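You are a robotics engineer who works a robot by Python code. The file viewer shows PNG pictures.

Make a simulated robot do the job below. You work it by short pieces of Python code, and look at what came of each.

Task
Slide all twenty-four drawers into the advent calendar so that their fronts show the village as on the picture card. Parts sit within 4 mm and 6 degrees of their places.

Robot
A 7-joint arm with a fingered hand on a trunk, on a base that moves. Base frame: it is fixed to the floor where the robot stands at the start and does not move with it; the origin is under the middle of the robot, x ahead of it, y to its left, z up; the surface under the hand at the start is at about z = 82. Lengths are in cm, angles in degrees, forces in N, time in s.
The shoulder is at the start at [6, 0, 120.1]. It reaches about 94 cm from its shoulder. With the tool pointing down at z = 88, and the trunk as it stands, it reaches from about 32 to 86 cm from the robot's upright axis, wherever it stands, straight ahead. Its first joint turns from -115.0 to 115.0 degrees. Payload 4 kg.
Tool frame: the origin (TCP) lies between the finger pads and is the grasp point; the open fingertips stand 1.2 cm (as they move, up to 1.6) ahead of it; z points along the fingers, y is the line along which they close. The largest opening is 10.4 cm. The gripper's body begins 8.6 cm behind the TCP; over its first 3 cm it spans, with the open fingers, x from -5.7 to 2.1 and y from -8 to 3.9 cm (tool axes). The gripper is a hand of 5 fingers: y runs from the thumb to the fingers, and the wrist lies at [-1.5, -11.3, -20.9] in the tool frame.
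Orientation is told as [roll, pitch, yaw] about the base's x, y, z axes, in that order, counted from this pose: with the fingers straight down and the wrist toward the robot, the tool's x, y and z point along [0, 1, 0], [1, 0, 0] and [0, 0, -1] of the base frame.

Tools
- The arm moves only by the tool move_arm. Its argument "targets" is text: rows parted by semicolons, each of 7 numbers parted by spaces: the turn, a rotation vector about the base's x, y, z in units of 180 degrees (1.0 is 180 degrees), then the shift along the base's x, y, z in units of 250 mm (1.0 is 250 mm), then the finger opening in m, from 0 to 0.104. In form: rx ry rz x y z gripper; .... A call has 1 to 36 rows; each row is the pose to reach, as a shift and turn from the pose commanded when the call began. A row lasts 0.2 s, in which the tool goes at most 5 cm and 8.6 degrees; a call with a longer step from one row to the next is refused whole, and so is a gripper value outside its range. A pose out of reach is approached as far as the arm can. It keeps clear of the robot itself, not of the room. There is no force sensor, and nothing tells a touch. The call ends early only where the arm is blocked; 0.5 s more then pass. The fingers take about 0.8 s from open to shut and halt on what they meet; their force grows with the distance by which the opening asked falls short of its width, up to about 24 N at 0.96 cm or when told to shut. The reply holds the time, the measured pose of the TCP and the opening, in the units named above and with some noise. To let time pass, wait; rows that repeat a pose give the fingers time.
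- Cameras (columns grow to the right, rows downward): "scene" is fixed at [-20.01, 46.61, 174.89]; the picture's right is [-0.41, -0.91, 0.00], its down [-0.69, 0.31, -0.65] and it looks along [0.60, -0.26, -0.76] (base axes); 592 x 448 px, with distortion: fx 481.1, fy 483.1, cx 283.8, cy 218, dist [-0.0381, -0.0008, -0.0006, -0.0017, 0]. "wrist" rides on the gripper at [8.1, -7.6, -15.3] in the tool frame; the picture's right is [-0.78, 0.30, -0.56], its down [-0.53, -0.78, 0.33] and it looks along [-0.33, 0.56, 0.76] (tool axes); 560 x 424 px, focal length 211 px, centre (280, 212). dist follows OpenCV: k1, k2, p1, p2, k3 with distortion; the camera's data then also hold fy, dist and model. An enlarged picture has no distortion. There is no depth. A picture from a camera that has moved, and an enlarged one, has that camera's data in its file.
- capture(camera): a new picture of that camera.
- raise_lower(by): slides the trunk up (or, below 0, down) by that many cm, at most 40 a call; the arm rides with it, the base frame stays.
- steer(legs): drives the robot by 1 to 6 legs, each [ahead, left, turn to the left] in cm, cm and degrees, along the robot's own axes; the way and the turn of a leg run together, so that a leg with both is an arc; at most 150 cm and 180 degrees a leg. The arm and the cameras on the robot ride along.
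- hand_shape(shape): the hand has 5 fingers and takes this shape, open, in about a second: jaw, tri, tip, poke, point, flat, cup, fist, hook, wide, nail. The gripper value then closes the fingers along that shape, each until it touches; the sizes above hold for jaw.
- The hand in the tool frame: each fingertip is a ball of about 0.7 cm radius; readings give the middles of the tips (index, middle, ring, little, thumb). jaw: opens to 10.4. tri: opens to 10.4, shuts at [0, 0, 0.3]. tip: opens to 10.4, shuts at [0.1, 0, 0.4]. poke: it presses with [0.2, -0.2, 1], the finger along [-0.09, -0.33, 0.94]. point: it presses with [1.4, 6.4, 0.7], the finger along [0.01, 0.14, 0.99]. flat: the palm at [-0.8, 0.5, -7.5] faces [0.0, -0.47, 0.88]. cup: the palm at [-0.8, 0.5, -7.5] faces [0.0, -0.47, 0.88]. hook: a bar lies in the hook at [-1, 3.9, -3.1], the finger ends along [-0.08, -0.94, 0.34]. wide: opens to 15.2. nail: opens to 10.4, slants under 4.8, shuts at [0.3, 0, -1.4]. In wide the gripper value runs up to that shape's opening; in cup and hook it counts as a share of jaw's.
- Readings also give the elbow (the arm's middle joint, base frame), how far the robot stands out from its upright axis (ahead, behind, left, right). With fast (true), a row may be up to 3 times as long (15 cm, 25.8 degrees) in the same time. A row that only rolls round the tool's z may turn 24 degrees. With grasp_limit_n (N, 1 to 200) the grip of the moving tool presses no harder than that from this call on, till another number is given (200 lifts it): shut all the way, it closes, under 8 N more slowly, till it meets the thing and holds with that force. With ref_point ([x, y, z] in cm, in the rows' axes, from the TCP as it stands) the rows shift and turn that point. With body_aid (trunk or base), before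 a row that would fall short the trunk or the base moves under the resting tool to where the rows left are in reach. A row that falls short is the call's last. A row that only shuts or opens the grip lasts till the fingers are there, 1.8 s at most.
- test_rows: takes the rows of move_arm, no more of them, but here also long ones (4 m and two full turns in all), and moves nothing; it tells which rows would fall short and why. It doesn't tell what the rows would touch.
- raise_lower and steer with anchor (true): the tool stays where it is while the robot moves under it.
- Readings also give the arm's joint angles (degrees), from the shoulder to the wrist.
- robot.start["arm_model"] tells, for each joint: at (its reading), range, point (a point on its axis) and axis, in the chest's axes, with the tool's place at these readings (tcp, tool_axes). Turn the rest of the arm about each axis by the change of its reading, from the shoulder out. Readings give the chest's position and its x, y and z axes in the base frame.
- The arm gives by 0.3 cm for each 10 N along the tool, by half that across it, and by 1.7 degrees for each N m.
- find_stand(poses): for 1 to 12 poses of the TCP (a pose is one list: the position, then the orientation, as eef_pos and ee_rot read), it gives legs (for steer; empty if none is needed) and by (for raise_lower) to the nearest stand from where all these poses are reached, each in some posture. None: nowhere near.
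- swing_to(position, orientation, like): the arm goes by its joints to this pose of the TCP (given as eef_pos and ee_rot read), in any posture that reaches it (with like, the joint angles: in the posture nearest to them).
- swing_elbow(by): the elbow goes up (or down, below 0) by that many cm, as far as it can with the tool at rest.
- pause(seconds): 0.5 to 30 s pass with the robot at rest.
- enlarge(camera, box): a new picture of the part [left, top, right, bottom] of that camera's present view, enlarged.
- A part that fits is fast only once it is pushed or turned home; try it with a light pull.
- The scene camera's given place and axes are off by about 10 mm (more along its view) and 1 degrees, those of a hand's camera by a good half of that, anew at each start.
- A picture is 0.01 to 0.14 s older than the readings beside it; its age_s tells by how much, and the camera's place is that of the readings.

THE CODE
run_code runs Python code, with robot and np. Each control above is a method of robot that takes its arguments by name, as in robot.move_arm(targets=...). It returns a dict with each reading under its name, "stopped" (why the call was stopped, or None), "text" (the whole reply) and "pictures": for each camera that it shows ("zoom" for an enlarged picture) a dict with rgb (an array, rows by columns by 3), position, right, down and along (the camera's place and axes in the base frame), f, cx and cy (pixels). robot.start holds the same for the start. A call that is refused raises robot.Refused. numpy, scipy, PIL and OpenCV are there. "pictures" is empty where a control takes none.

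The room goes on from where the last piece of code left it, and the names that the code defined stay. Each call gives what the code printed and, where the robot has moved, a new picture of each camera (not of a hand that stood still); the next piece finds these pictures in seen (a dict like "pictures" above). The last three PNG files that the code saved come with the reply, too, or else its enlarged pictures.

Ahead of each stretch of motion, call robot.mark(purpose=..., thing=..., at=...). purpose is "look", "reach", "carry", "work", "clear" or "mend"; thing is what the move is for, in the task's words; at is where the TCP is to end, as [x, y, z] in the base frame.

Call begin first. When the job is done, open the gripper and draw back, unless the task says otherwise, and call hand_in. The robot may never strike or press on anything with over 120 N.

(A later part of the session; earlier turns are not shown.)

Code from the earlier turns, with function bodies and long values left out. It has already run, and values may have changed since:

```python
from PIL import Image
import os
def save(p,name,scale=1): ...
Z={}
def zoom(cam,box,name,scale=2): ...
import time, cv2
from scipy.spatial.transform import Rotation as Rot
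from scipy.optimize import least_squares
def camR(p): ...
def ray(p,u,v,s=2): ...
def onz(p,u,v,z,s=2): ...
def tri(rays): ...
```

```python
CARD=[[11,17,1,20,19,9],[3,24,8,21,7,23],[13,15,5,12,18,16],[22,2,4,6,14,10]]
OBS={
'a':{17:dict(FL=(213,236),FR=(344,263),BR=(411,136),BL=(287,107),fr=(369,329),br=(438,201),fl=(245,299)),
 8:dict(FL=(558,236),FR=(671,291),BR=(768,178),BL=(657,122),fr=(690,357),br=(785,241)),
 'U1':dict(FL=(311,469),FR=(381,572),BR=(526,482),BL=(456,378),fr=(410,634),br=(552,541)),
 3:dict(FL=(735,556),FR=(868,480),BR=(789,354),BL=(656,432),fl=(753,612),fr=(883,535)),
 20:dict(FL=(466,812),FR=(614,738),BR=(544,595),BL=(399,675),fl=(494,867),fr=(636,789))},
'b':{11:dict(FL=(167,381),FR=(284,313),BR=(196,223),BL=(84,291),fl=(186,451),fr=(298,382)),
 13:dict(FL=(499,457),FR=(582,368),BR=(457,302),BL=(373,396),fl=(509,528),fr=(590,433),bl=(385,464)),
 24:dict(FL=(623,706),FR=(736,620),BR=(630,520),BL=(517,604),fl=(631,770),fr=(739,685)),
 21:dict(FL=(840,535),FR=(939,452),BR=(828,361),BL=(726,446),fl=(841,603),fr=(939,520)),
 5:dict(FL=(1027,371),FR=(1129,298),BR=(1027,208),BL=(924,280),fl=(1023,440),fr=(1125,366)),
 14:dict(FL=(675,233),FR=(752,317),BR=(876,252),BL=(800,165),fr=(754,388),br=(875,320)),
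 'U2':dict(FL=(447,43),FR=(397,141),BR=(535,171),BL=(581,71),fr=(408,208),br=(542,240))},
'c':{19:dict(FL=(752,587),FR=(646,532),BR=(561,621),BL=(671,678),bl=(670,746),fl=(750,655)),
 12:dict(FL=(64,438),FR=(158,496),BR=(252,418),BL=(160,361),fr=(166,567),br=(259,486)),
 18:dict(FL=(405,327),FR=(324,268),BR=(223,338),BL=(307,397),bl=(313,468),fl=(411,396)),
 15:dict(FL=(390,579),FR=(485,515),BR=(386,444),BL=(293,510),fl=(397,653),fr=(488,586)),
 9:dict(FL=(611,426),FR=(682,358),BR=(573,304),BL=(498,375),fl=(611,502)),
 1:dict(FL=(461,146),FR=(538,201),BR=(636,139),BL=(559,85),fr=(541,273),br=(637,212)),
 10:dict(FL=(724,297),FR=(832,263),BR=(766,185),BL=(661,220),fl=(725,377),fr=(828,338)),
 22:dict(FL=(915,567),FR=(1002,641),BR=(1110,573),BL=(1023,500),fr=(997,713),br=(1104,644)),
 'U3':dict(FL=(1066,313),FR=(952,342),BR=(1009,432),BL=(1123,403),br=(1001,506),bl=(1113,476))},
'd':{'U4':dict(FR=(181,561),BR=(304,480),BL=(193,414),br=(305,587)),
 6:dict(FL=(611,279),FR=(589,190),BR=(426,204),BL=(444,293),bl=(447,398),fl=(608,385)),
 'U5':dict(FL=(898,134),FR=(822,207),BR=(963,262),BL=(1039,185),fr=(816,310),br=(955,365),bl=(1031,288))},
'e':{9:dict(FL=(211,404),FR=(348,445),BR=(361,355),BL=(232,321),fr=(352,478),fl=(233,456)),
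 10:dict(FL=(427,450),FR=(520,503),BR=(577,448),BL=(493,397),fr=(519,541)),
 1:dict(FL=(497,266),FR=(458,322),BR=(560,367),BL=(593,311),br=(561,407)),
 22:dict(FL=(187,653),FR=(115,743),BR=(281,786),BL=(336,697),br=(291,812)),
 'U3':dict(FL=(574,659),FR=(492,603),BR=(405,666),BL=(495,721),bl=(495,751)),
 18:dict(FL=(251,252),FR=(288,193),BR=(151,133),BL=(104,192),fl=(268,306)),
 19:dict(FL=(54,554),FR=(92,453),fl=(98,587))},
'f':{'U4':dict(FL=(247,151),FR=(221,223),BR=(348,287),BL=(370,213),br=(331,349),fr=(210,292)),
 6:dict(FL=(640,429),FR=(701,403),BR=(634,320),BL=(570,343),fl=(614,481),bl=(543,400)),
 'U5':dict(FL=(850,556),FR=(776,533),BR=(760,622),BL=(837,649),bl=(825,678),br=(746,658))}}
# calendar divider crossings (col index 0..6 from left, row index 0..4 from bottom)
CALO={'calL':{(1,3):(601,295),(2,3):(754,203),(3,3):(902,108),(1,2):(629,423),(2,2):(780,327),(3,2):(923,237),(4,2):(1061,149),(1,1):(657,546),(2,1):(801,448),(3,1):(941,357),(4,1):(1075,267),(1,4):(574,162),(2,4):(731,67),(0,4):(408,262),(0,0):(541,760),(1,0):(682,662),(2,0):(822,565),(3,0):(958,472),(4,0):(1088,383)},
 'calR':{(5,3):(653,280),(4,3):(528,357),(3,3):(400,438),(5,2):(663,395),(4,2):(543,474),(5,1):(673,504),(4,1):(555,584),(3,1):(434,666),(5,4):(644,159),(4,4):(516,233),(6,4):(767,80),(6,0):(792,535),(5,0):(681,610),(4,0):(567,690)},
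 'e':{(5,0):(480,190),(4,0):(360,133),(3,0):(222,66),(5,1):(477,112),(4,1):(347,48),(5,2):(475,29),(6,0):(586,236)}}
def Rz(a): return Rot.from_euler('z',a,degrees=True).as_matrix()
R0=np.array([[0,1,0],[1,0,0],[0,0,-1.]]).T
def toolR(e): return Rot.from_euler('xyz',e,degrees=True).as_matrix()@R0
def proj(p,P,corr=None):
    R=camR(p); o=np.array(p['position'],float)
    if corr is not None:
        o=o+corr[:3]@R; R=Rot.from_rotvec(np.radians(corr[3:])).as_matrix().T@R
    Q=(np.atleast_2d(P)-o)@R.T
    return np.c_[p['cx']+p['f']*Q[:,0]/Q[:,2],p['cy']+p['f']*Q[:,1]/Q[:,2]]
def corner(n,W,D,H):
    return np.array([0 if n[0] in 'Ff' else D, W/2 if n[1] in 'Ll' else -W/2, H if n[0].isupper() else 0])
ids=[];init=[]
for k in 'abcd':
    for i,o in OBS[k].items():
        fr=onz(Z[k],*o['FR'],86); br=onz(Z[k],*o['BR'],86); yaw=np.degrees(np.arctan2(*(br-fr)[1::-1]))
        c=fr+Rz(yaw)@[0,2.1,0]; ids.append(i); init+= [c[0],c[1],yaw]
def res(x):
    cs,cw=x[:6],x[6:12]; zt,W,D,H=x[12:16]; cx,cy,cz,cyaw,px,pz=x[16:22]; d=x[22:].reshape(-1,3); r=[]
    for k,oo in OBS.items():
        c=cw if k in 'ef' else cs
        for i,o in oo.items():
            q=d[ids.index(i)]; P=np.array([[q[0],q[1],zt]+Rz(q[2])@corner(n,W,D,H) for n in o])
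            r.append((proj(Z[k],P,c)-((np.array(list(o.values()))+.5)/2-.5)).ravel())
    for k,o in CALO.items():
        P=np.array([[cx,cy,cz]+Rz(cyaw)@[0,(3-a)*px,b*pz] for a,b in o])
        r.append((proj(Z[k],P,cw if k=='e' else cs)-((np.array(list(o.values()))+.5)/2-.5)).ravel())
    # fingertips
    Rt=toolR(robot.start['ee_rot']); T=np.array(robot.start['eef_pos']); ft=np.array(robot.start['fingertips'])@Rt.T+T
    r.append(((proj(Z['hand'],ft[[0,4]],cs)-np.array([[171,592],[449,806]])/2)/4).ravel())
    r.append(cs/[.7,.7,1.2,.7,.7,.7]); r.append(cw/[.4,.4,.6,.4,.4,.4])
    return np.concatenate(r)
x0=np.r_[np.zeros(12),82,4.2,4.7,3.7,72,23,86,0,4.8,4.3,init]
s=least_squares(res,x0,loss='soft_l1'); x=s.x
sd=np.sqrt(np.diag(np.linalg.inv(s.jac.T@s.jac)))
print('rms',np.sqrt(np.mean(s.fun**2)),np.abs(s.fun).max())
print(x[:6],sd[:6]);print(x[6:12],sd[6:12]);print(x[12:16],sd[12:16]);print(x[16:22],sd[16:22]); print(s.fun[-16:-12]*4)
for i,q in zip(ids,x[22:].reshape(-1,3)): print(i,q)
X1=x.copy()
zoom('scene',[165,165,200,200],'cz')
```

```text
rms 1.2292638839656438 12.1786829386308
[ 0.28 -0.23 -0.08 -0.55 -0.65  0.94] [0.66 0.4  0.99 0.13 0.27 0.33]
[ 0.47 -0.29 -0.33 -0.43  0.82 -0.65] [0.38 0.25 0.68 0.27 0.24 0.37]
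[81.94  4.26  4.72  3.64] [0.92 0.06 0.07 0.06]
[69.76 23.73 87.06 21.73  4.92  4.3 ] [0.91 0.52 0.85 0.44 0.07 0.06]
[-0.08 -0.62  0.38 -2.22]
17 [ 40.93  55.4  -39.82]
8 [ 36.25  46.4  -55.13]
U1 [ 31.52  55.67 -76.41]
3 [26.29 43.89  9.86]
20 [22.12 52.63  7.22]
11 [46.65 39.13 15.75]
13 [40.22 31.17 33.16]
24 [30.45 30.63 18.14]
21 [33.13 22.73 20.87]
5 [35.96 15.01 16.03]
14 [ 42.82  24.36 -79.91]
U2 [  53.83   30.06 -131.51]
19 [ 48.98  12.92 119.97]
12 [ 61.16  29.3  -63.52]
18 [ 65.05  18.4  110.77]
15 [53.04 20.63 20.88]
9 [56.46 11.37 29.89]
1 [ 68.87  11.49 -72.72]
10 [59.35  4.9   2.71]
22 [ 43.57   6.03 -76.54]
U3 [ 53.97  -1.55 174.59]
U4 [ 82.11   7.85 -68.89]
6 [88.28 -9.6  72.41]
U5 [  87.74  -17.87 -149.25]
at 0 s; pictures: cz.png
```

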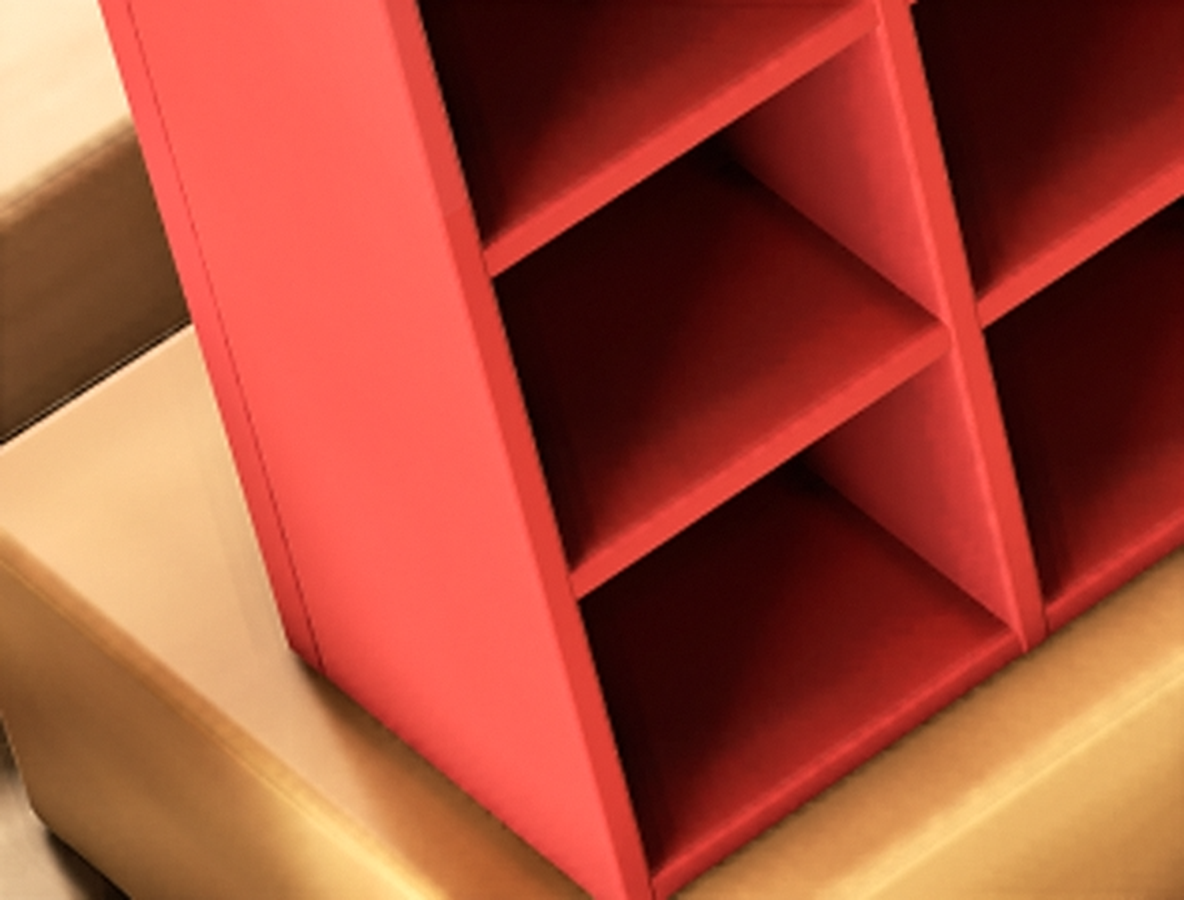

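```python
CS=X1[:6].copy(); CW=X1[6:12].copy()
def corrected(p,corr):
    q=dict(p); R=camR(p); q['position']=np.array(p['position'],float)+corr[:3]@R
    R=Rot.from_rotvec(np.radians(corr[3:])).as_matrix().T@R; q['right'],q['down'],q['along']=R; return q
zt_=zoom('scene',[0,0,592,448],'full',2)
C0=np.array([X1[16],X1[17],0]); YAW0=X1[19]
def w2t(P): return (np.asarray(P)-C0)@Rz(YAW0)
def t2w(P): return np.asarray(P)@Rz(YAW0).T+C0
S=11
vv,uu=np.meshgrid(np.arange(50,-60,-1/S),np.arange(25,-45,-1/S))
P=t2w(np.stack([uu.ravel(),vv.ravel(),np.full(uu.size,82.0)],1))
m=proj(zt_,P,CS).astype(np.float32)
im=cv2.remap(zt_['rgb'],m[:,0].reshape(uu.shape),m[:,1].reshape(uu.shape),cv2.INTER_CUBIC)
def tp(u,v): return (int((50-v)*S),int((25-u)*S))
for g in range(-60,60,10):
    cv2.line(im,tp(25,g),tp(-45,g),(90,90,90),1); cv2.line(im,tp(g,50),tp(g,-60),(90,90,90),1)
    cv2.putText(im,str(g),tp(23,g),0,.5,(0,0,255),1); cv2.putText(im,str(g),tp(g,49),0,.5,(0,0,255),1)
DR={i:q.copy() for i,q in zip(ids,X1[22:].reshape(-1,3))}
for i,q in DR.items():
    pts=[w2t([q[0],q[1],0]+Rz(q[2])@c) for c in [[0,2.1,0],[0,.5,0],[-1.6,.5,0],[-1.6,-.5,0],[0,-.5,0],[0,-2.1,0],[4.7,-2.1,0],[4.7,2.1,0]]]
    cv2.polylines(im,[np.array([tp(a[0],a[1]) for a in pts])],True,(0,160,255),2)
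    c=w2t([q[0],q[1],0]+Rz(q[2])@[2.35,0,0]); cv2.putText(im,str(i),tp(c[0]-.5,c[1]+1),0,.6,(255,0,255),2)
    print(i,c[:2],round((q[2]-YAW0+180)%360-180))
Image.fromarray(im).save('top.png')
print('robot in table frame',w2t([0,0,0]))
print(robot.test_rows(targets='0 0 -0.3 0 1 0 0.06')['text'])
```

```text
17 [-13.93  38.04] -62
8 [-22.2   31.18] -77
U1 [-24.02  41.51] -98
3 [-30.61  34.34] -12
20 [-31.27  43.9 ] -15
11 [-13.43  22.63] -6
13 [-22.38  18.32] 11
24 [-31.61  20.82] -4
21 [-32.05  12.6 ] -1
5 [-32.29   4.19] -6
14 [-25.27   8.26] -102
U2 [-14.55  10.72] -153
19 [-23.64  -0.01] 98
12 [-5.72  6.02] -85
18 [-6.31 -0.85] 89
15 [-14.33   3.28] -1
9 [-14.6   -6.22] 8
1 [ -5.54 -13.38] -94
10 [-14.42 -14.4 ] -19
22 [-31.22  -9.07] -98
U3 [-26.12 -16.56] 153
U4 [  5.57 -21.67] -91
6 [  6.36 -36.  ] 51
U5 [ -1.02 -45.67] -171
robot in table frame [-73.59   3.79   0.  ]
every row is in reach
fingertips at the last pose, as now bent (base frame): [[45.4, -0.7, 115.2], [44.1, -1.8, 115.1], [42.7, -2.8, 115.5], [41.3, -3.5, 117.4], [38.0, 8.4, 115.4]]
at 0 s; pictures: scene, wrist, full.png, top.png
```

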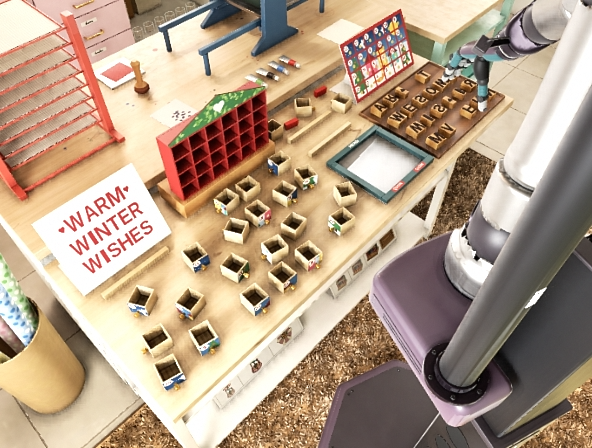

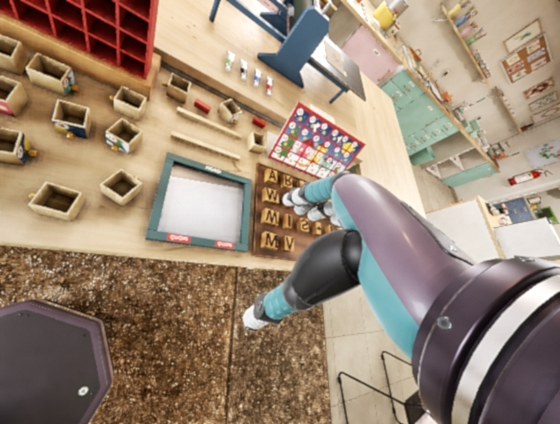

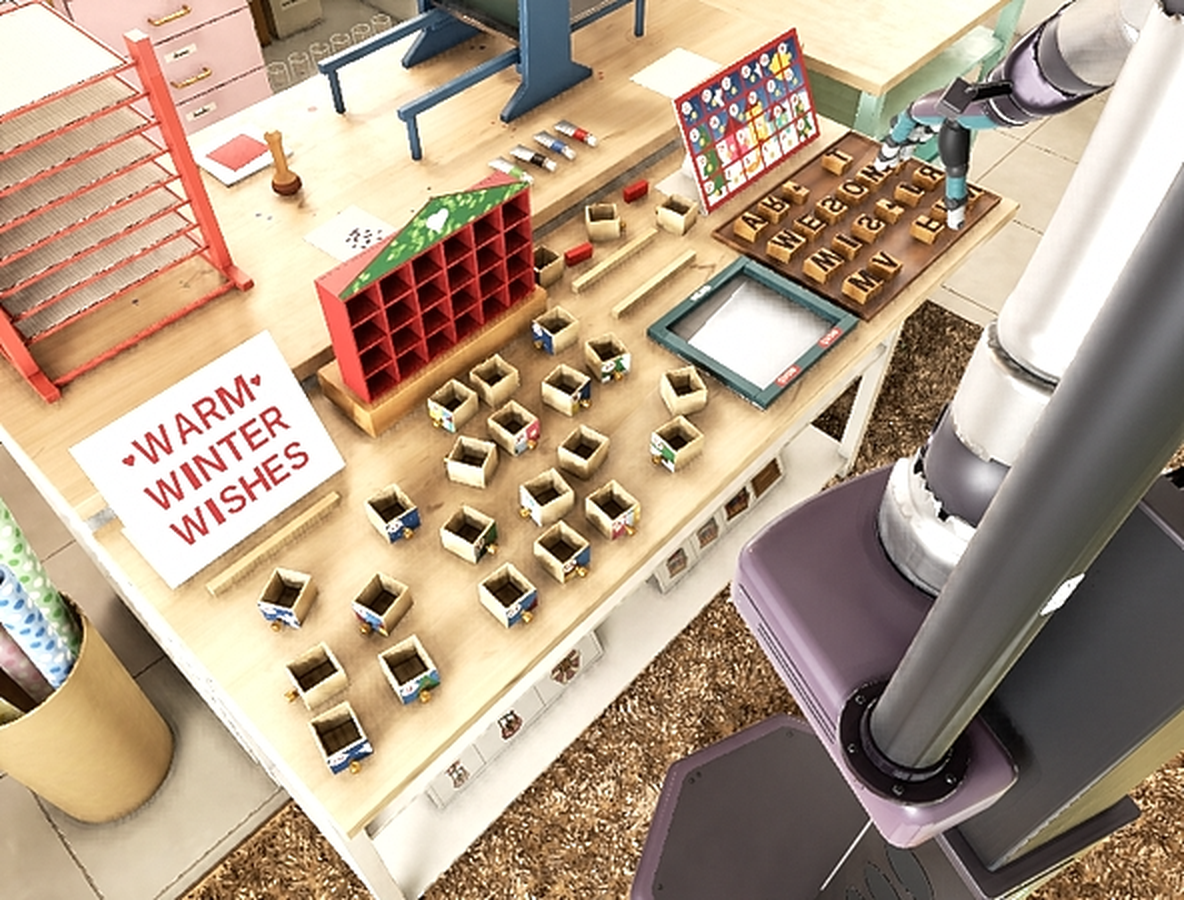

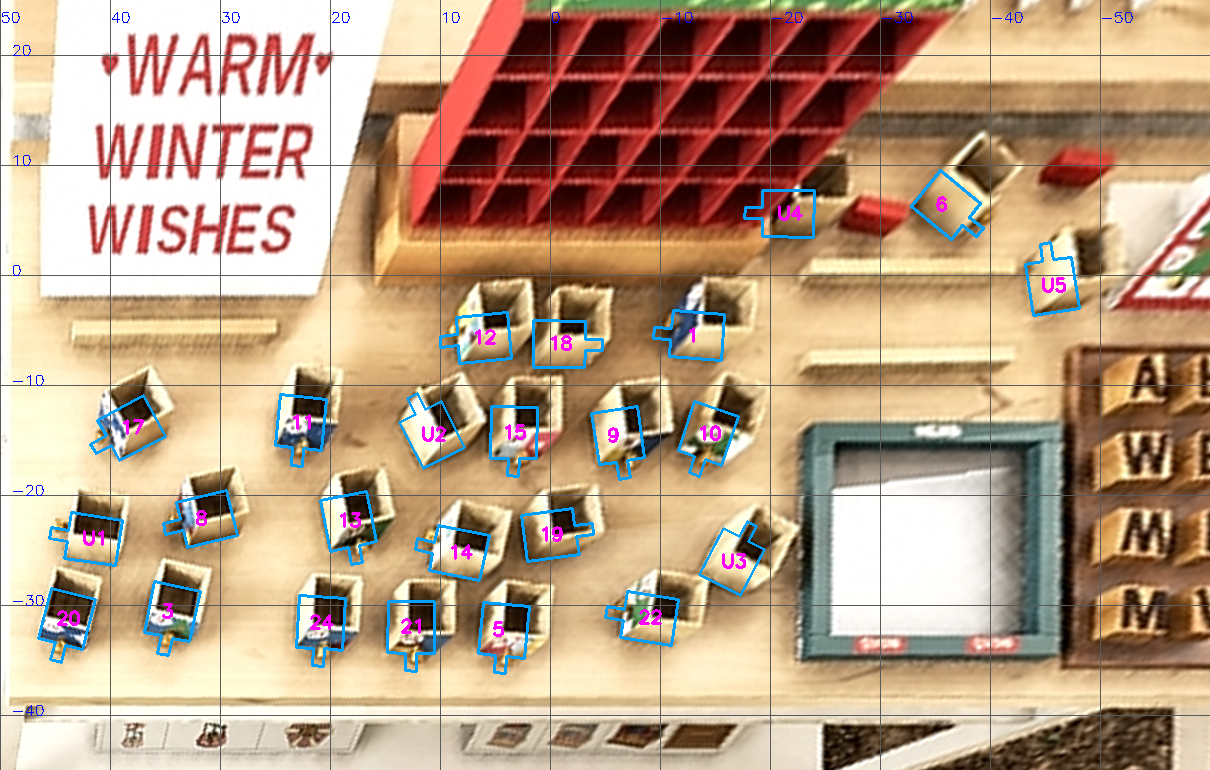

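```python
AM=robot.start['arm_model']
Q0=np.array(AM['at']); QR=np.array(AM['range']); JP=np.array(AM['point']); JA=np.array(AM['axis']); JA=JA/np.linalg.norm(JA,axis=1)[:,None]
TCP0=np.array(AM['tcp']); TR0=Rot.from_matrix(np.array(AM['tool_axes']).T).as_matrix()
def rod(a,t):
    K=np.array([[0,-a[2],a[1]],[a[2],0,-a[0]],[-a[1],a[0],0]]); return np.eye(3)+np.sin(t)*K+(1-np.cos(t))*K@K
def fk(q,chest=(0.06,0.02,121.21),hd=0):
    R=Rz(hd); t=np.array(chest,float); ps=[];ax=[]
    for i in range(7):
        ps.append(R@JP[i]+t); ax.append(R@JA[i])
        Ri=rod(JA[i],np.radians(q[i]-Q0[i])); t=t+R@(JP[i]-Ri@JP[i]); R=R@Ri
    return R@TCP0+t,R@TR0,np.array(ps),np.array(ax)
def logR(R): return cv2.Rodrigues(R)[0].ravel()
def ik(P,R,q,chest=(0.06,0.02,121.21),hd=0,it=60,null=0.3):
    q=np.array(q,float); mid=QR.mean(1); hr=(QR[:,1]-QR[:,0])/2
    for k in range(it):
        p,r,ps,ax=fk(q,chest,hd); e=np.r_[P-p,30*logR(R@r.T)]
        J=np.r_[np.cross(ax,p-ps).T,30*ax.T]
        Ji=J.T@np.linalg.inv(J@J.T+1.0*np.eye(6)); dq=Ji@e
        if null and k<it-10: dq+=(np.eye(7)-np.linalg.pinv(J)@J)@(-null*((q-mid)/hr)**5)
        dq=np.degrees(dq); m=np.abs(dq).max()
        if m>15: dq*=15/m
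        q=np.clip(q+dq,QR[:,0],QR[:,1])
    p,r,ps,ax=fk(q,chest,hd); return q,np.linalg.norm(np.r_[P-p,30*logR(R@r.T)]),ps
def gR(yaw,th):
    s,c=np.sin(np.radians(th)),np.cos(np.radians(th))
    return Rz(yaw)@np.array([[c,0,s],[0,-1,0],[s,0,-c]]).T
def margin(q): return np.min(np.minimum(q-QR[:,0],QR[:,1]-q))
print(fk(Q0)[:3])
rng=np.random.default_rng(0)
def best(P,R,chest,hd=0,n=6):
    out=[]
    for k in range(n):
        q0=Q0 if k==0 else np.array([rng.uniform(-70,70),40,rng.uniform(-60,60),80,rng.uniform(-150,150),rng.uniform(-70,70),rng.uniform(-150,150)])
        q,e,ps=ik(P,R,q0,chest,hd)
        if e<0.1 and ps[3][2]>chest[2]-10: out.append((margin(q),q,ps))
    out.sort(key=lambda a:-a[0]); return out
for i,q in DR.items():
    P=np.array([q[0],q[1],84.3])+Rz(q[2])@[1.2,0,0]
    o=best(P,gR(q[2],38),(0.06,0.02,121.2))
    print(i,round(q[2]-YAW0),[(round(a[0]),a[1].round().astype(int).tolist()) for a in o[:1]], [w2t(a[2][5]).round() for a in o[:1]])
for v in (12.3,-12.3):
    for z in (89.5,102.5):
        o=best(t2w([-1,v,z]),gR(YAW0,38),(0.06,0.02,121.2)); print(v,z,[(round(a[0]),a[1].round().astype(int).tolist()) for a in o[:3]])
```

```text
(array([ 41.5 , -21.36, 114.62]), array([[ 0.,  1., -0.],
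       [ 1., -0., -0.],
       [-0., -0., -1.]]), array([[  5.99,   0.01, 110.13],
       [  5.98,   0.01, 120.13],
       [  6.67,  -1.05, 130.55],
       [  8.27,  -3.54, 154.87],
       [ 15.28,  -9.71, 148.69],
       [ 30.17, -22.84, 135.55],
       [ 34.38, -22.85, 129.96]]))
17 -62 [] []
8 -77 [] []
U1 -98 [] []
3 -12 [(30, [-70, 78, 23, 71, 117, -85, 33])] [array([-43.,  49., 100.])]
20 -15 [(16, [-78, 90, 29, 41, -63, 99, -156])] [array([-43.,  59., 100.])]
11 -6 [(44, [-51, 76, 16, 72, 103, -71, 18])] [array([-27.,  35., 100.])]
13 11 [(48, [-64, 66, -1, 104, 89, -49, 40])] [array([-40.,  26., 100.])]
24 -4 [(46, [-61, 68, 18, 103, 102, -69, 46])] [array([-46.,  33., 100.])]
21 -1 [(36, [-56, 66, 13, 116, 90, -63, 55])] [array([-47.,  24., 100.])]
5 -6 [(29, [-48, 66, 8, 123, 81, -60, 62])] [array([-46.,  17., 100.])]
14 -102 [(8, [-64, 98, -62, 50, -130, -107, 20])] [array([-11.,  21., 100.])]
U2 -153 [] []
19 98 [(51, [-2, 67, -9, 101, -80, -56, 70])] [array([-33., -17., 100.])]
12 -85 [] []
18 89 [(70, [17, 81, 33, 72, 50, 22, -70])] [array([-18., -16., 100.])]
15 -1 [(53, [-47, 67, -7, 99, 87, -42, 35])] [array([-29.,  15., 100.])]
9 8 [(46, [-30, 66, -6, 106, 50, -41, 50])] [array([-31.,   3., 100.])]
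1 -94 [] []
10 -19 [(57, [-13, 69, 11, 95, 78, -55, 28])] [array([-25.,   1., 100.])]
22 -98 [(23, [-65, 103, -72, 78, -127, -92, -9])] [array([-18.,   4., 100.])]
U3 153 [(28, [25, 89, 29, 45, 3, 87, -85])] [array([-18., -34., 100.])]
U4 -91 [] []
6 51 [] []
U5 -171 [] []
12.3 89.5 [(54, [-35, 74, 17, 64, 94, -61, -1]), (50, [-32, 75, 24, 64, 89, -65, -1]), (45, [-26, 78, 34, 64, 80, -70, -2])]
12.3 102.5 [(48, [-31, 60, 24, 70, 98, -67, -11]), (47, [-30, 60, 26, 70, 96, -68, -11]), (45, [-28, 61, 30, 70, 93, -70, -11])]
-12.3 89.5 [(74, [-17, 68, 4, 76, 83, -37, 3]), (74, [-19, 68, 0, 76, 85, -35, 3]), (74, [-22, 68, -4, 76, 88, -33, 4])]
-12.3 102.5 [(67, [-16, 52, 5, 81, 97, -38, -15]), (65, [-2, 55, 27, 81, 83, -50, -15]), (59, [-53, 69, -59, 81, 28, 18, 93])]
at 0 s; pictures: none, as the robot has not moved
```

```python
rs=[robot.capture(camera='wrist') for k in range(12)]
print(rs[0]['text']); print(rs[0].keys())
print(np.array([r['pictures']['wrist']['position'] for r in rs]))
np.set_printoptions(precision=4)
print(np.array([r['pictures']['wrist']['along'] for r in rs]))
np.set_printoptions(precision=2)
print([ (r.get('eef_pos'),r.get('ee_rot')) for r in rs])
print(open('now.json').read()[:600]); print(os.listdir('pics')[:10])
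help(robot.move_arm)
```

```text
taken
dict_keys(['stopped', 'text', 'taken', 'pictures'])
[[ 34.   -13.13 130.89]
 [ 34.   -13.13 130.89]
 [ 34.   -13.13 130.89]
 [ 34.   -13.13 130.89]
 [ 34.   -13.13 130.89]
 [ 34.   -13.13 130.89]
 [ 34.   -13.13 130.89]
 [ 34.   -13.13 130.89]
 [ 34.   -13.13 130.89]
 [ 34.   -13.13 130.89]
 [ 34.   -13.13 130.89]
 [ 34.   -13.13 130.89]]
[[ 0.5534 -0.3345 -0.7627]
 [ 0.5534 -0.3345 -0.7627]
 [ 0.5534 -0.3345 -0.7627]
 [ 0.5534 -0.3345 -0.7627]
 [ 0.5534 -0.3345 -0.7627]
 [ 0.5534 -0.3345 -0.7627]
 [ 0.5534 -0.3345 -0.7627]
 [ 0.5534 -0.3345 -0.7627]
 [ 0.5534 -0.3345 -0.7627]
 [ 0.5534 -0.3345 -0.7627]
 [ 0.5534 -0.3345 -0.7627]
 [ 0.5534 -0.3345 -0.7627]]
[(None, None), (None, None), (None, None), (None, None), (None, None), (None, None), (None, None), (None, None), (None, None), (None, None), (None, None), (None, None)]
{"scene": "pics/019_scene", "wrist": "pics/019_wrist"}
['024_wrist.json', '011_zoom.png', '001_scene.png', '007_zoom.json', '012_zoom.json', '029_wrist.png', '004_zoom.png', '013_zoom.json', '019_scene.json', '020_wrist.png']
Help on function call in module __main__:

call(**given)
at 0 s; pictures: none, as the robot has not moved
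```

```python
TCP0=np.array(AM['tcp'])+[0.1,0,1.15]
q=DR[5]
robot.mark(purpose='reach',thing='drawer 5',at=[float(q[0]+1),float(q[1]),84.3])
r=robot.hand_shape(shape='tri'); print(r['text'])
zoom('scene',[430,40,520,120],'hand2'); zoom('wrist',[220,150,420,350],'handw2')
print({k:v for k,v in Z['handw2'].items() if k!='rgb'})
```

```text
t: 0.9
eef_pos: [41.56, -21.37, 116.57]
ee_rot: [0.0, 0.3, -0.1]
gripper_width: 10.2
shape: tri
fingertips: [[0.8, 5.81, 0.26], [-0.9, 5.84, 0.27], [-2.48, -0.77, -5.07], [-3.53, -0.85, -5.48], [0.04, -5.92, 0.18]]
joint angles: [56.8, 5.9, 14.1, 116.1, 40.3, 36.6, -71.4]
elbow: [7.93, -2.72, 155.03]
trunk travel left (down, up): [-78.1, 20.9]
robot x, y, heading: [0.32, 0.03, 0.1]
stands out: [49.1, 27.6, 27.6, 28.4]
chest position: [0.06, 0.02, 121.21]
chest axes: [[1.0, 0.0, -0.0006], [0.0, 1.0, -0.0001], [0.0006, 0.0001, 1.0]]
{'position': array([ 33.92, -13.12, 131.9 ]), 'right': array([ 0.3 , -0.78,  0.56]), 'down': array([-0.78, -0.53, -0.33]), 'along': array([ 0.55, -0.34, -0.76]), 'f': 447.0, 'cx': 195.2, 'cy': 131.4, 'age_s': 0.097}
at 1 s; pictures: scene, wrist, hand2.png, handw2.png
```

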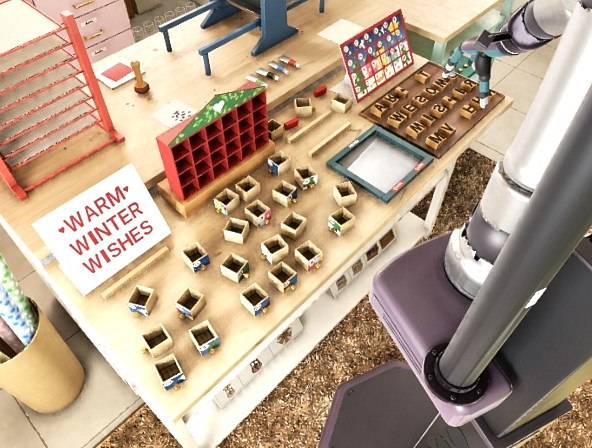

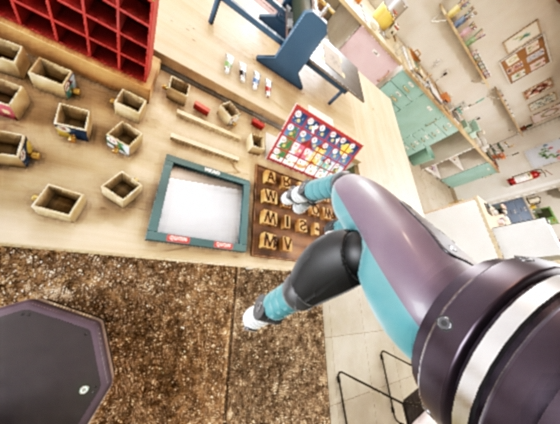

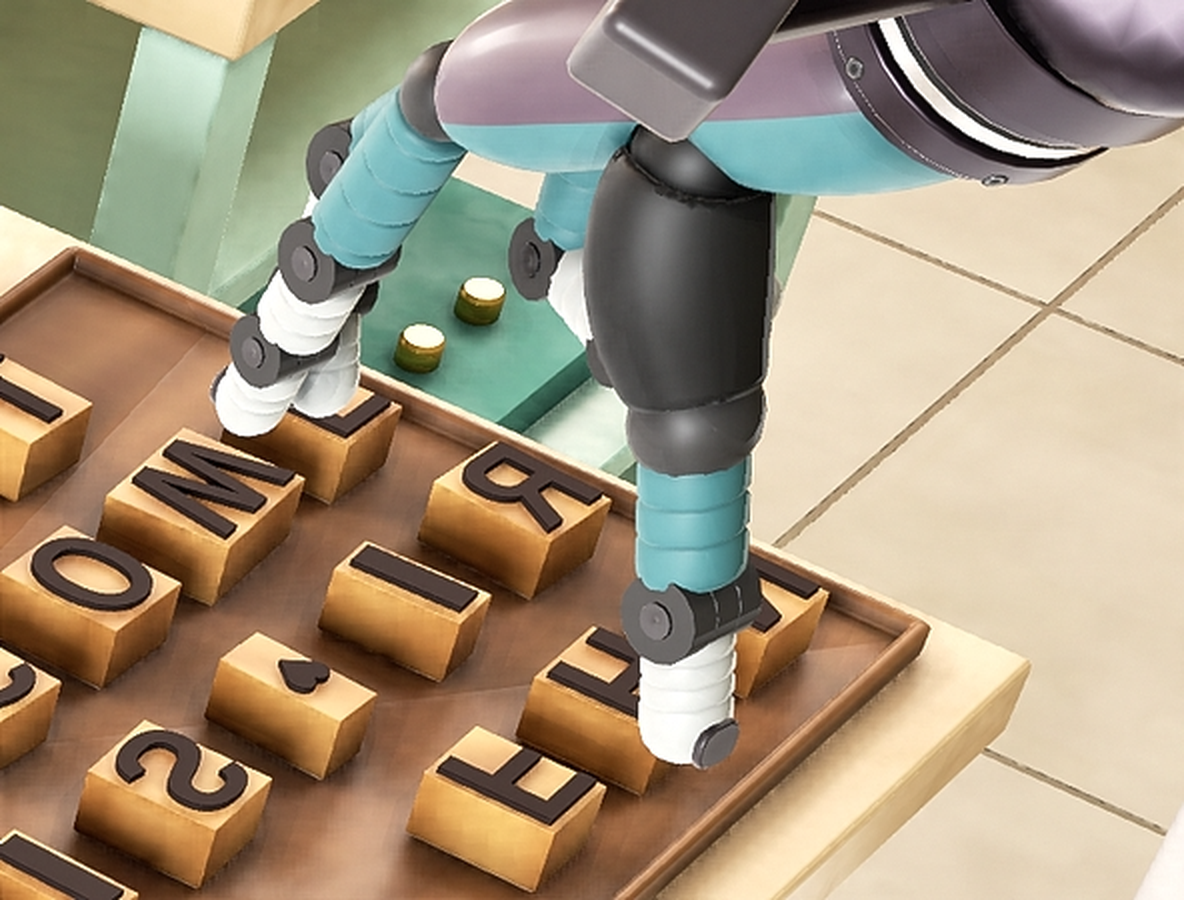

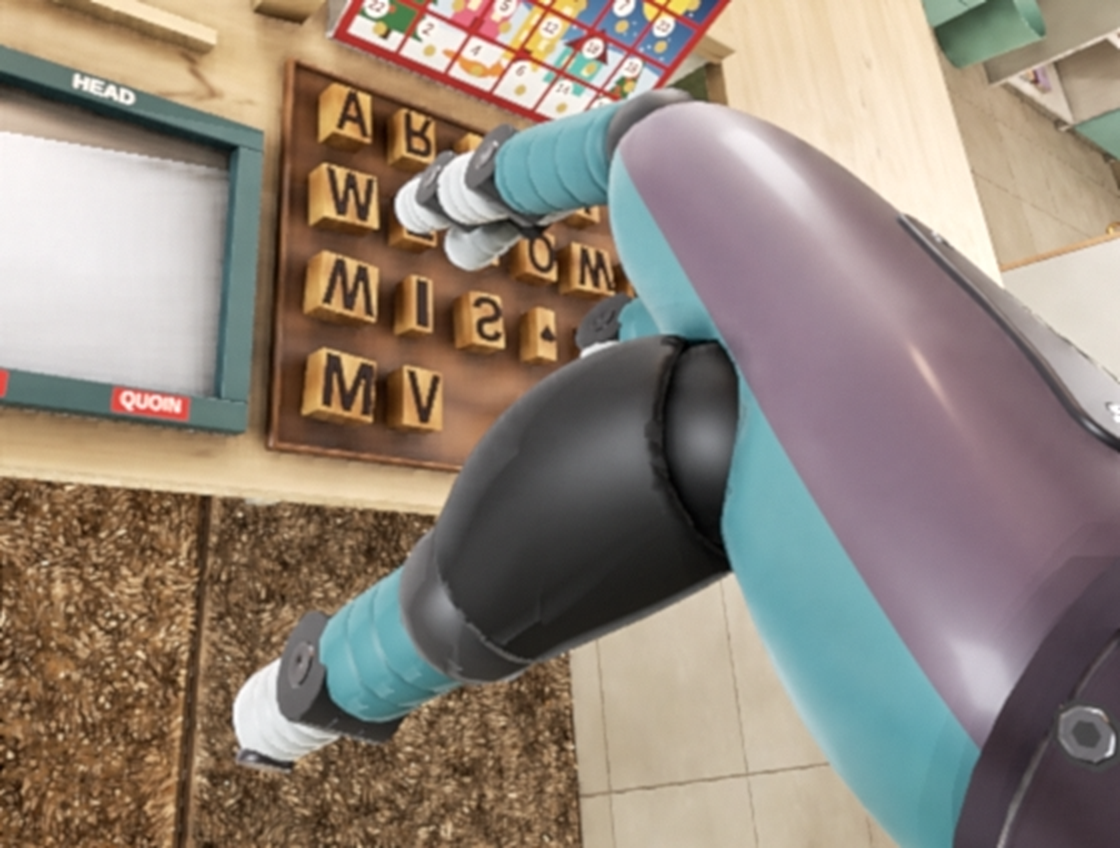

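```python
LAST=r
lib=r'''
import numpy as np, cv2
from scipy.ndimage import map_coordinates
from scipy.spatial.transform import Rotation as Rot
from scipy.optimize import least_squares
from PIL import Image
def RV(v): return cv2.Rodrigues(np.radians(np.asarray(v,float)))[0]
def campose(p,corr=None,noise=None):
    R=camR(p).astype(float); U,_,Vt=np.linalg.svd(R); R=U@Vt; o=np.array(p['position'],float)
    for c in (corr,noise):
        if c is not None: o=o+c[:3]@R; R=RV(c[3:]).T@R
    return o,R
def pj(p,o,R,P):
    Q=(P-o)@R.T; return np.c_[p['cx']+p['f']*Q[:,0]/Q[:,2],p['cy']+p['f']*Q[:,1]/Q[:,2]],Q[:,2]
# drawer dims: W,D,H,t ; local point = A@dims
def dA(u,v,w,inner=False):
    A=np.zeros((3,4)); A[0,1]=u; A[1,0]=v/2; A[2,2]=w
    if inner: A[0,3]=1-2*u; A[1,3]=-v
    return A
def drawer_edges(cl,dims):
    W,D,H,t=dims; E=[]; cs=[(0,1),(0,-1),(1,-1),(1,1)]
    vis=[cl[0]<-0.08*np.linalg.norm(cl),cl[1]<-W/2-0.08*np.linalg.norm(cl),cl[0]>D+0.08*np.linalg.norm(cl),cl[1]>W/2+0.08*np.linalg.norm(cl)]
    inw=[(1,0,0),(0,1,0),(-1,0,0),(0,-1,0)]
    for k in range(4):
        a,b=cs[k],cs[(k+1)%4]; n=np.array(inw[k],float)
        if cl[2]>H:
            E.append((dA(*a,1),dA(*b,1),n,'rim')); E.append((dA(*a,1,True),dA(*b,1,True),-n,'in'))
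        elif vis[k]: E.append((dA(*a,1),dA(*b,1),None,'any'))
        if vis[k]: E.append((dA(*a,0),dA(*b,0),None,'bot'))
        if vis[k] or vis[k-1]: E.append((dA(*a,0),dA(*a,1),None,'any'))
    return E
# calendar dims: px,pz,tv,th ; origin: middle of the front, middle of the bottom board
def cA(a,b,sv,sw):
    A=np.zeros((3,4)); A[1,0]=3-a; A[2,1]=b; A[1,2]=sv/2; A[2,3]=sw/2; return A
def cal_edges(cl,dims,filled=()):
    E=[]
    for a in range(6):
        for b in range(4):
            v=(2.5-a)*dims[0]; w=(b+.5)*dims[1]
            LB,LT,RB,RT=cA(a,b,-1,1),cA(a,b+1,-1,-1),cA(a+1,b,1,1),cA(a+1,b+1,1,-1)
            for A,B,n,occ in [(LB,LT,(0,1,0),cl[1]>v+dims[0]/2),(RB,RT,(0,-1,0),cl[1]<v-dims[0]/2),(LT,RT,(0,0,1),cl[2]>w+dims[1]/2),(LB,RB,(0,0,-1),cl[2]<w-dims[1]/2)]:
                E.append((A,B,np.array(n,float),'fill' if (3-b,a) in filled else 'occ' if occ else 'crease'))
    return E
def hit_box(o,P,c,R,lo,hi):
    ol=(o-c)@R; d=(P-c)@R-ol; d=np.where(np.abs(d)<1e-9,1e-9,d)
    t1=(lo-ol)/d; t2=(hi-ol)/d; a=np.minimum(t1,t2).max(1); b=np.maximum(t1,t2).min(1)
    return (a<b)&(a<0.999)&(b>0)
def hit_caps(o,P,caps):
    h=np.zeros(len(P),bool); d=P-o; L=np.linalg.norm(d,axis=1); d=d/L[:,None]
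    for c in caps:
        s=np.clip(d@(c[:3]-o),0,L); h|=np.linalg.norm(o+d*s[:,None]-c[:3],axis=1)<c[3]
    return h
def measure(p,o,R,T,Ro,E,dims,rad,occ=None,step=5,thr=4):
    if 'sm' not in p: p['sm']=cv2.GaussianBlur(p['rgb'].astype(np.float32),(0,0),0.7)
    im=p['sm']; Hh,Ww=im.shape[:2]; As=[];Ns=[];Ts=[];Ks=[];Pol=[];Ei=[]
    for ei,(A,B,n,kind) in enumerate(E):
        P=np.array([A@dims,B@dims])@Ro.T+T; uv,zz=pj(p,o,R,P)
        if zz.min()<2: continue
        L=np.linalg.norm(uv[1]-uv[0])
        if L<10: continue
        t=(uv[1]-uv[0])/L; nn=np.array([-t[1],t[0]])
        if n is not None:
            m=P.mean(0); q,_=pj(p,o,R,np.array([m,m+0.1*Ro@n]))
            if (q[1]-q[0])@nn<0: nn=-nn
        for s in np.linspace(.14,.86,int(np.clip(L*.72/step,2,14))):
            As.append(A*(1-s)+B*s);Ns.append(nn);Ts.append(t);Ks.append(kind);Ei.append(ei)
    if not As: return None
    As=np.array(As);Ns=np.array(Ns);Ts=np.array(Ts);Ks=np.array(Ks);Ei=np.array(Ei)
    P=(As@dims)@Ro.T+T; uv,zz=pj(p,o,R,P); m=rad+3
    ok=(uv[:,0]>m)&(uv[:,0]<Ww-m)&(uv[:,1]>m)&(uv[:,1]<Hh-m)
    if occ is not None: ok&=~occ(o,P)
    if ok.sum()<3: return None
    As,Ns,Ts,Ks,uv,zz,Ei=[a[ok] for a in (As,Ns,Ts,Ks,uv,zz,Ei)]
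    s=np.arange(-rad-1,rad+1.01,0.5); prof=0
    for dt in (-2,0,2):
        X=uv[:,None,:]+Ns[:,None,:]*s[None,:,None]+Ts[:,None,:]*dt
        prof=prof+np.stack([map_coordinates(im[:,:,c],[X[...,1],X[...,0]],order=1,mode='nearest') for c in range(3)],-1)/3
    g=prof[:,2:]-prof[:,:-2]; s=s[1:-1]; G=np.linalg.norm(g,axis=2)/np.sqrt(3); lum=g.mean(2)
    G=np.where(np.isin(Ks,['rim','in'])[:,None],lum,G); G=np.where((Ks=='occ')[:,None],g[...,0]*.6,G)
    G=np.where((Ks=='fill')[:,None],(g[...,0]-g[...,1])*.6,G)
    pk=np.zeros_like(G); pk[:,1:-1]=np.where((G[:,1:-1]>=G[:,:-2])&(G[:,1:-1]>G[:,2:]),G[:,1:-1],0)
    k=np.argmax(pk*np.exp(-.5*(s/rad*1.2)**2),1); i=np.arange(len(k)); k=np.clip(k,1,len(s)-2)
    a,b,c=G[i,k-1],G[i,k],G[i,k+1]; off=s[k]+0.5*np.clip(.5*(a-c)/np.minimum(a-2*b+c,-1e-6),-1,1)
    ok=pk[i,k]>np.where(Ks=='crease',thr*.6,thr)
    w=np.clip(b/15,.3,1)*np.where(np.isin(Ks,['crease','bot']),.6,1)
    if ok.sum()<3: return None
    return dict(A=As[ok],n=Ns[ok],m=(uv+Ns*off[:,None])[ok],w=w[ok],kind=Ks[ok],ei=Ei[ok])
def eres(p,o,R,T,Ro,M,dims):
    uv,_=pj(p,o,R,(M['A']@dims)@Ro.T+T); return ((uv-M['m'])*M['n']).sum(1)
def draw(im,p,o,R,T,Ro,E,dims,col,s=2,M=None):
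    for A,B,n,kind in E:
        uv,zz=pj(p,o,R,np.array([A@dims,B@dims])@Ro.T+T)
        if zz.min()>2 and np.abs(uv).max()<5000:
            uv=((uv+.5)*s-.5)*16; cv2.line(im,tuple(uv[0].astype(int).tolist()),tuple(uv[1].astype(int).tolist()),col,1,cv2.LINE_AA,4)
    if M is not None:
        for m in M['m']: cv2.circle(im,tuple(((m+.5)*s-.5).round().astype(int).tolist()),1,(255,0,255),-1)
def big(p,s=2): return cv2.resize(p['rgb'],None,fx=s,fy=s,interpolation=cv2.INTER_CUBIC)
'''
open('lib.py','w').write(lib); exec(lib)
# global state
G=dict(cs=CS.copy(),cw=CW.copy(),zt=np.array([X1[12]]),dd=np.array([4.26,4.72,3.64,.3]),cal=X1[16:20].copy(),cd=np.array([4.92,4.3,.4,.4]))
for i,q in DR.items(): G[('d',i)]=q.copy()
ONTABLE=set(DR); FILLED=set()
VIEWS=[]
def addview(p,cam,stop,caps=(),objs=None):
    p=dict(p); p.update(cam=cam,stop=stop,caps=caps,objs=list(ONTABLE)+['cal'] if objs is None else objs,table=set(ONTABLE),filled=set(FILLED)); VIEWS.append(p)
    if cam=='wrist' and ('n',stop) not in G: G[('n',stop)]=np.zeros(6)
    return p
def vpose(p,g=None):
    g=g or G
    return campose(p,g['cs']) if p['cam']=='scene' else campose(p,g['cw'],g.get(('n',p['stop'])))
def opose(k,g=None):
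    g=g or G
    if k=='cal': return g['cal'][:3],RV([0,0,g['cal'][3]]),g['cd']
    q=g[('d',k)]; return np.array([q[0],q[1],g['zt'][0]]),RV([0,0,q[2]]),g['dd']
def occluder(p,me):
    def f(o,P):
        h=hit_caps(o,P,p['caps'])
        for k in p['table']:
            T,Ro,d=opose(k)
            if k!=me: h|=hit_box(o,P,T,Ro,np.array([-.1,-d[0]/2-.1,0]),np.array([d[1]+.1,d[0]/2+.1,d[2]+.1]))
            h|=hit_box(o,P,T,Ro,np.array([-1.7,-.6,1.2]),np.array([-.05,.6,2.4]))
        T,Ro,d=opose('cal')
        if me!='cal':
            h|=hit_box(o,P,T,Ro,np.array([0,-15.1,0]),np.array([5.4,15.1,17.6]))|hit_box(o,P,T,Ro,np.array([-1.6,-16.6,-5]),np.array([7,16.6,0]))
        for (rr,cc) in p['filled']:
            h|=hit_box(o,P,T+Ro@[0,(2.5-cc)*d[0],(3.5-rr)*d[1]-.15],Ro,np.array([-1.8,-.7,-.7]),np.array([-.05,.7,.7]))
        for (T2,R2,lo,hi) in p.get('boxes',[]): h|=hit_box(o,P,T2,R2,lo,hi)
        return h
    return f
def oedges(p,k,o):
    T,Ro,d=opose(k); cl=(o-T)@Ro
    return cal_edges(cl,d,p['filled']) if k=='cal' else drawer_edges(cl,d)
def meas_view(p,rad):
    o,R=vpose(p); p['M']={}
    for k in p['objs']:
        T,Ro,d=opose(k)
        if k!='cal':
            uv,zz=pj(p,o,R,T[None])
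            if zz[0]<3 or np.abs(uv[0]-[290,220]).max()>450: continue
        M=measure(p,o,R,T,Ro,oedges(p,k,o),d,rad,occluder(p,k))
        if M is not None and len(M['w'])>=8: p['M'][k]=M
PRI={'cs':(np.zeros(6),np.array([.7,.7,1.2,.7,.7,.7])),'cw':(np.zeros(6),np.array([.4,.4,.6,.4,.4,.4]))}
NSIG=np.array([.03,.03,.03,.05,.05,.05]); EXTRA=[]
def bundle(views,keys,it=4,sig=1.0,verbose=True):
    idx={};n=0
    for k in keys: idx[k]=slice(n,n+len(G[k])); n+=len(G[k])
    for _ in range(it):
        Hm=np.eye(n)*1e-4; b=np.zeros(n); allr=[]
        def add(fun,deps,wf):
            deps=[d for d in deps if d in idx]; r0=fun(); cols=[];J=[]
            for d in deps:
                for j in range(len(G[d])):
                    G[d][j]+=1e-4; J.append((fun()-r0)/1e-4); G[d][j]-=1e-4; cols.append(idx[d].start+j)
            if cols:
                J=np.array(J).T; w=wf(r0); Hm[np.ix_(cols,cols)]+=J.T@(J*w[:,None]); b[cols]+=J.T@(r0*w)
            return r0
        for p in views:
            for k,M in p['M'].items():
                def fun():
                    T,Ro,d=opose(k); return eres(p,*vpose(p),T,Ro,M,d)
                deps=(['cs'] if p['cam']=='scene' else ['cw',('n',p['stop'])])+(['cal','cd'] if k=='cal' else [('d',k),'zt','dd'])
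                allr.append(add(fun,deps,lambda r:M['w']**2/(1+(r/0.8)**2)/sig**2/4))
        for k in keys:
            if k in PRI: m,s=PRI[k]
            elif isinstance(k,tuple) and k[0]=='n': m,s=np.zeros(6),NSIG
            else: continue
            add(lambda:(G[k]-m)/s,[k],lambda r:np.ones(len(r)))
        for fun,deps in EXTRA: add(fun,deps,lambda r:np.ones(len(r)))
        dx=-np.linalg.solve(Hm,b)
        for k in keys: G[k]+=dx[idx[k]]
    sd=np.sqrt(np.diag(np.linalg.inv(Hm))); allr=np.concatenate(allr)
    if verbose: print('n',len(allr),'med',np.median(np.abs(allr)).round(3),'in1',(np.abs(allr)<1).mean().round(2))
    return {k:sd[idx[k]] for k in keys}
def overlay(p,s=2,pts=True):
    im=big(p,s); o,R=vpose(p)
    for k in p['objs']:
        T,Ro,d=opose(k); draw(im,p,o,R,T,Ro,oedges(p,k,o),d,(0,255,0),s,p.get('M',{}).get(k) if pts else None)
    return im
def zm(cam,box): return robot.enlarge(camera=cam,box=[int(round(b)) for b in box])['pictures']['zoom']
for x0,y0 in [(120,320),(120,265),(170,235),(225,250),(205,190),(275,195),(205,150),(265,145),(255,85),(150,130),(195,95)]:
    addview(zm('scene',[x0,y0,x0+99,y0+75]),'scene',1)
for bx in [(0,0,160,120),(0,110,160,230),(140,60,290,170)]: addview(zm('wrist',bx),'wrist',1)
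for k in 'ef': addview(Z[k],'wrist',0)
for rad in (5,3,2):
    for p in VIEWS: meas_view(p,rad)
    sd=bundle(VIEWS,list(G))
for k in G:
    if not(isinstance(k,tuple) and k[0]=='d'): print(k,G[k].round(3).tolist(),sd[k].round(3).tolist())
Image.fromarray(overlay(VIEWS[4])).save('o1.png');Image.fromarray(overlay(VIEWS[9])).save('o2.png');Image.fromarray(overlay(VIEWS[11])).save('o3.png')
```

```text
n 9303 med 0.309 in1 0.82
n 9376 med 0.272 in1 0.89
n 9255 med 0.252 in1 0.92
cs [-0.082, -0.469, -0.528, -1.018, -0.677, 0.917] [0.528, 0.454, 0.979, 0.047, 0.198, 0.232]
cw [-0.111, 0.109, 0.128, -0.187, 0.298, -0.485] [0.369, 0.361, 0.578, 0.183, 0.118, 0.235]
zt [81.274] [0.864]
dd [4.365, 4.775, 3.724, 0.28] [0.054, 0.059, 0.048, 0.005]
cal [69.549, 24.368, 86.451, 21.55] [0.719, 0.551, 0.811, 0.304]
cd [4.922, 4.318, 0.401, 0.367] [0.061, 0.054, 0.013, 0.012]
('n', 1) [-0.022, -0.009, 0.001, -0.014, -0.041, -0.007] [0.027, 0.027, 0.027, 0.039, 0.039, 0.039]
('n', 0) [0.021, 0.009, -0.001, 0.011, 0.045, -0.001] [0.027, 0.027, 0.027, 0.039, 0.039, 0.039]
at 1 s; pictures: o1.png, o2.png, o3.png
```

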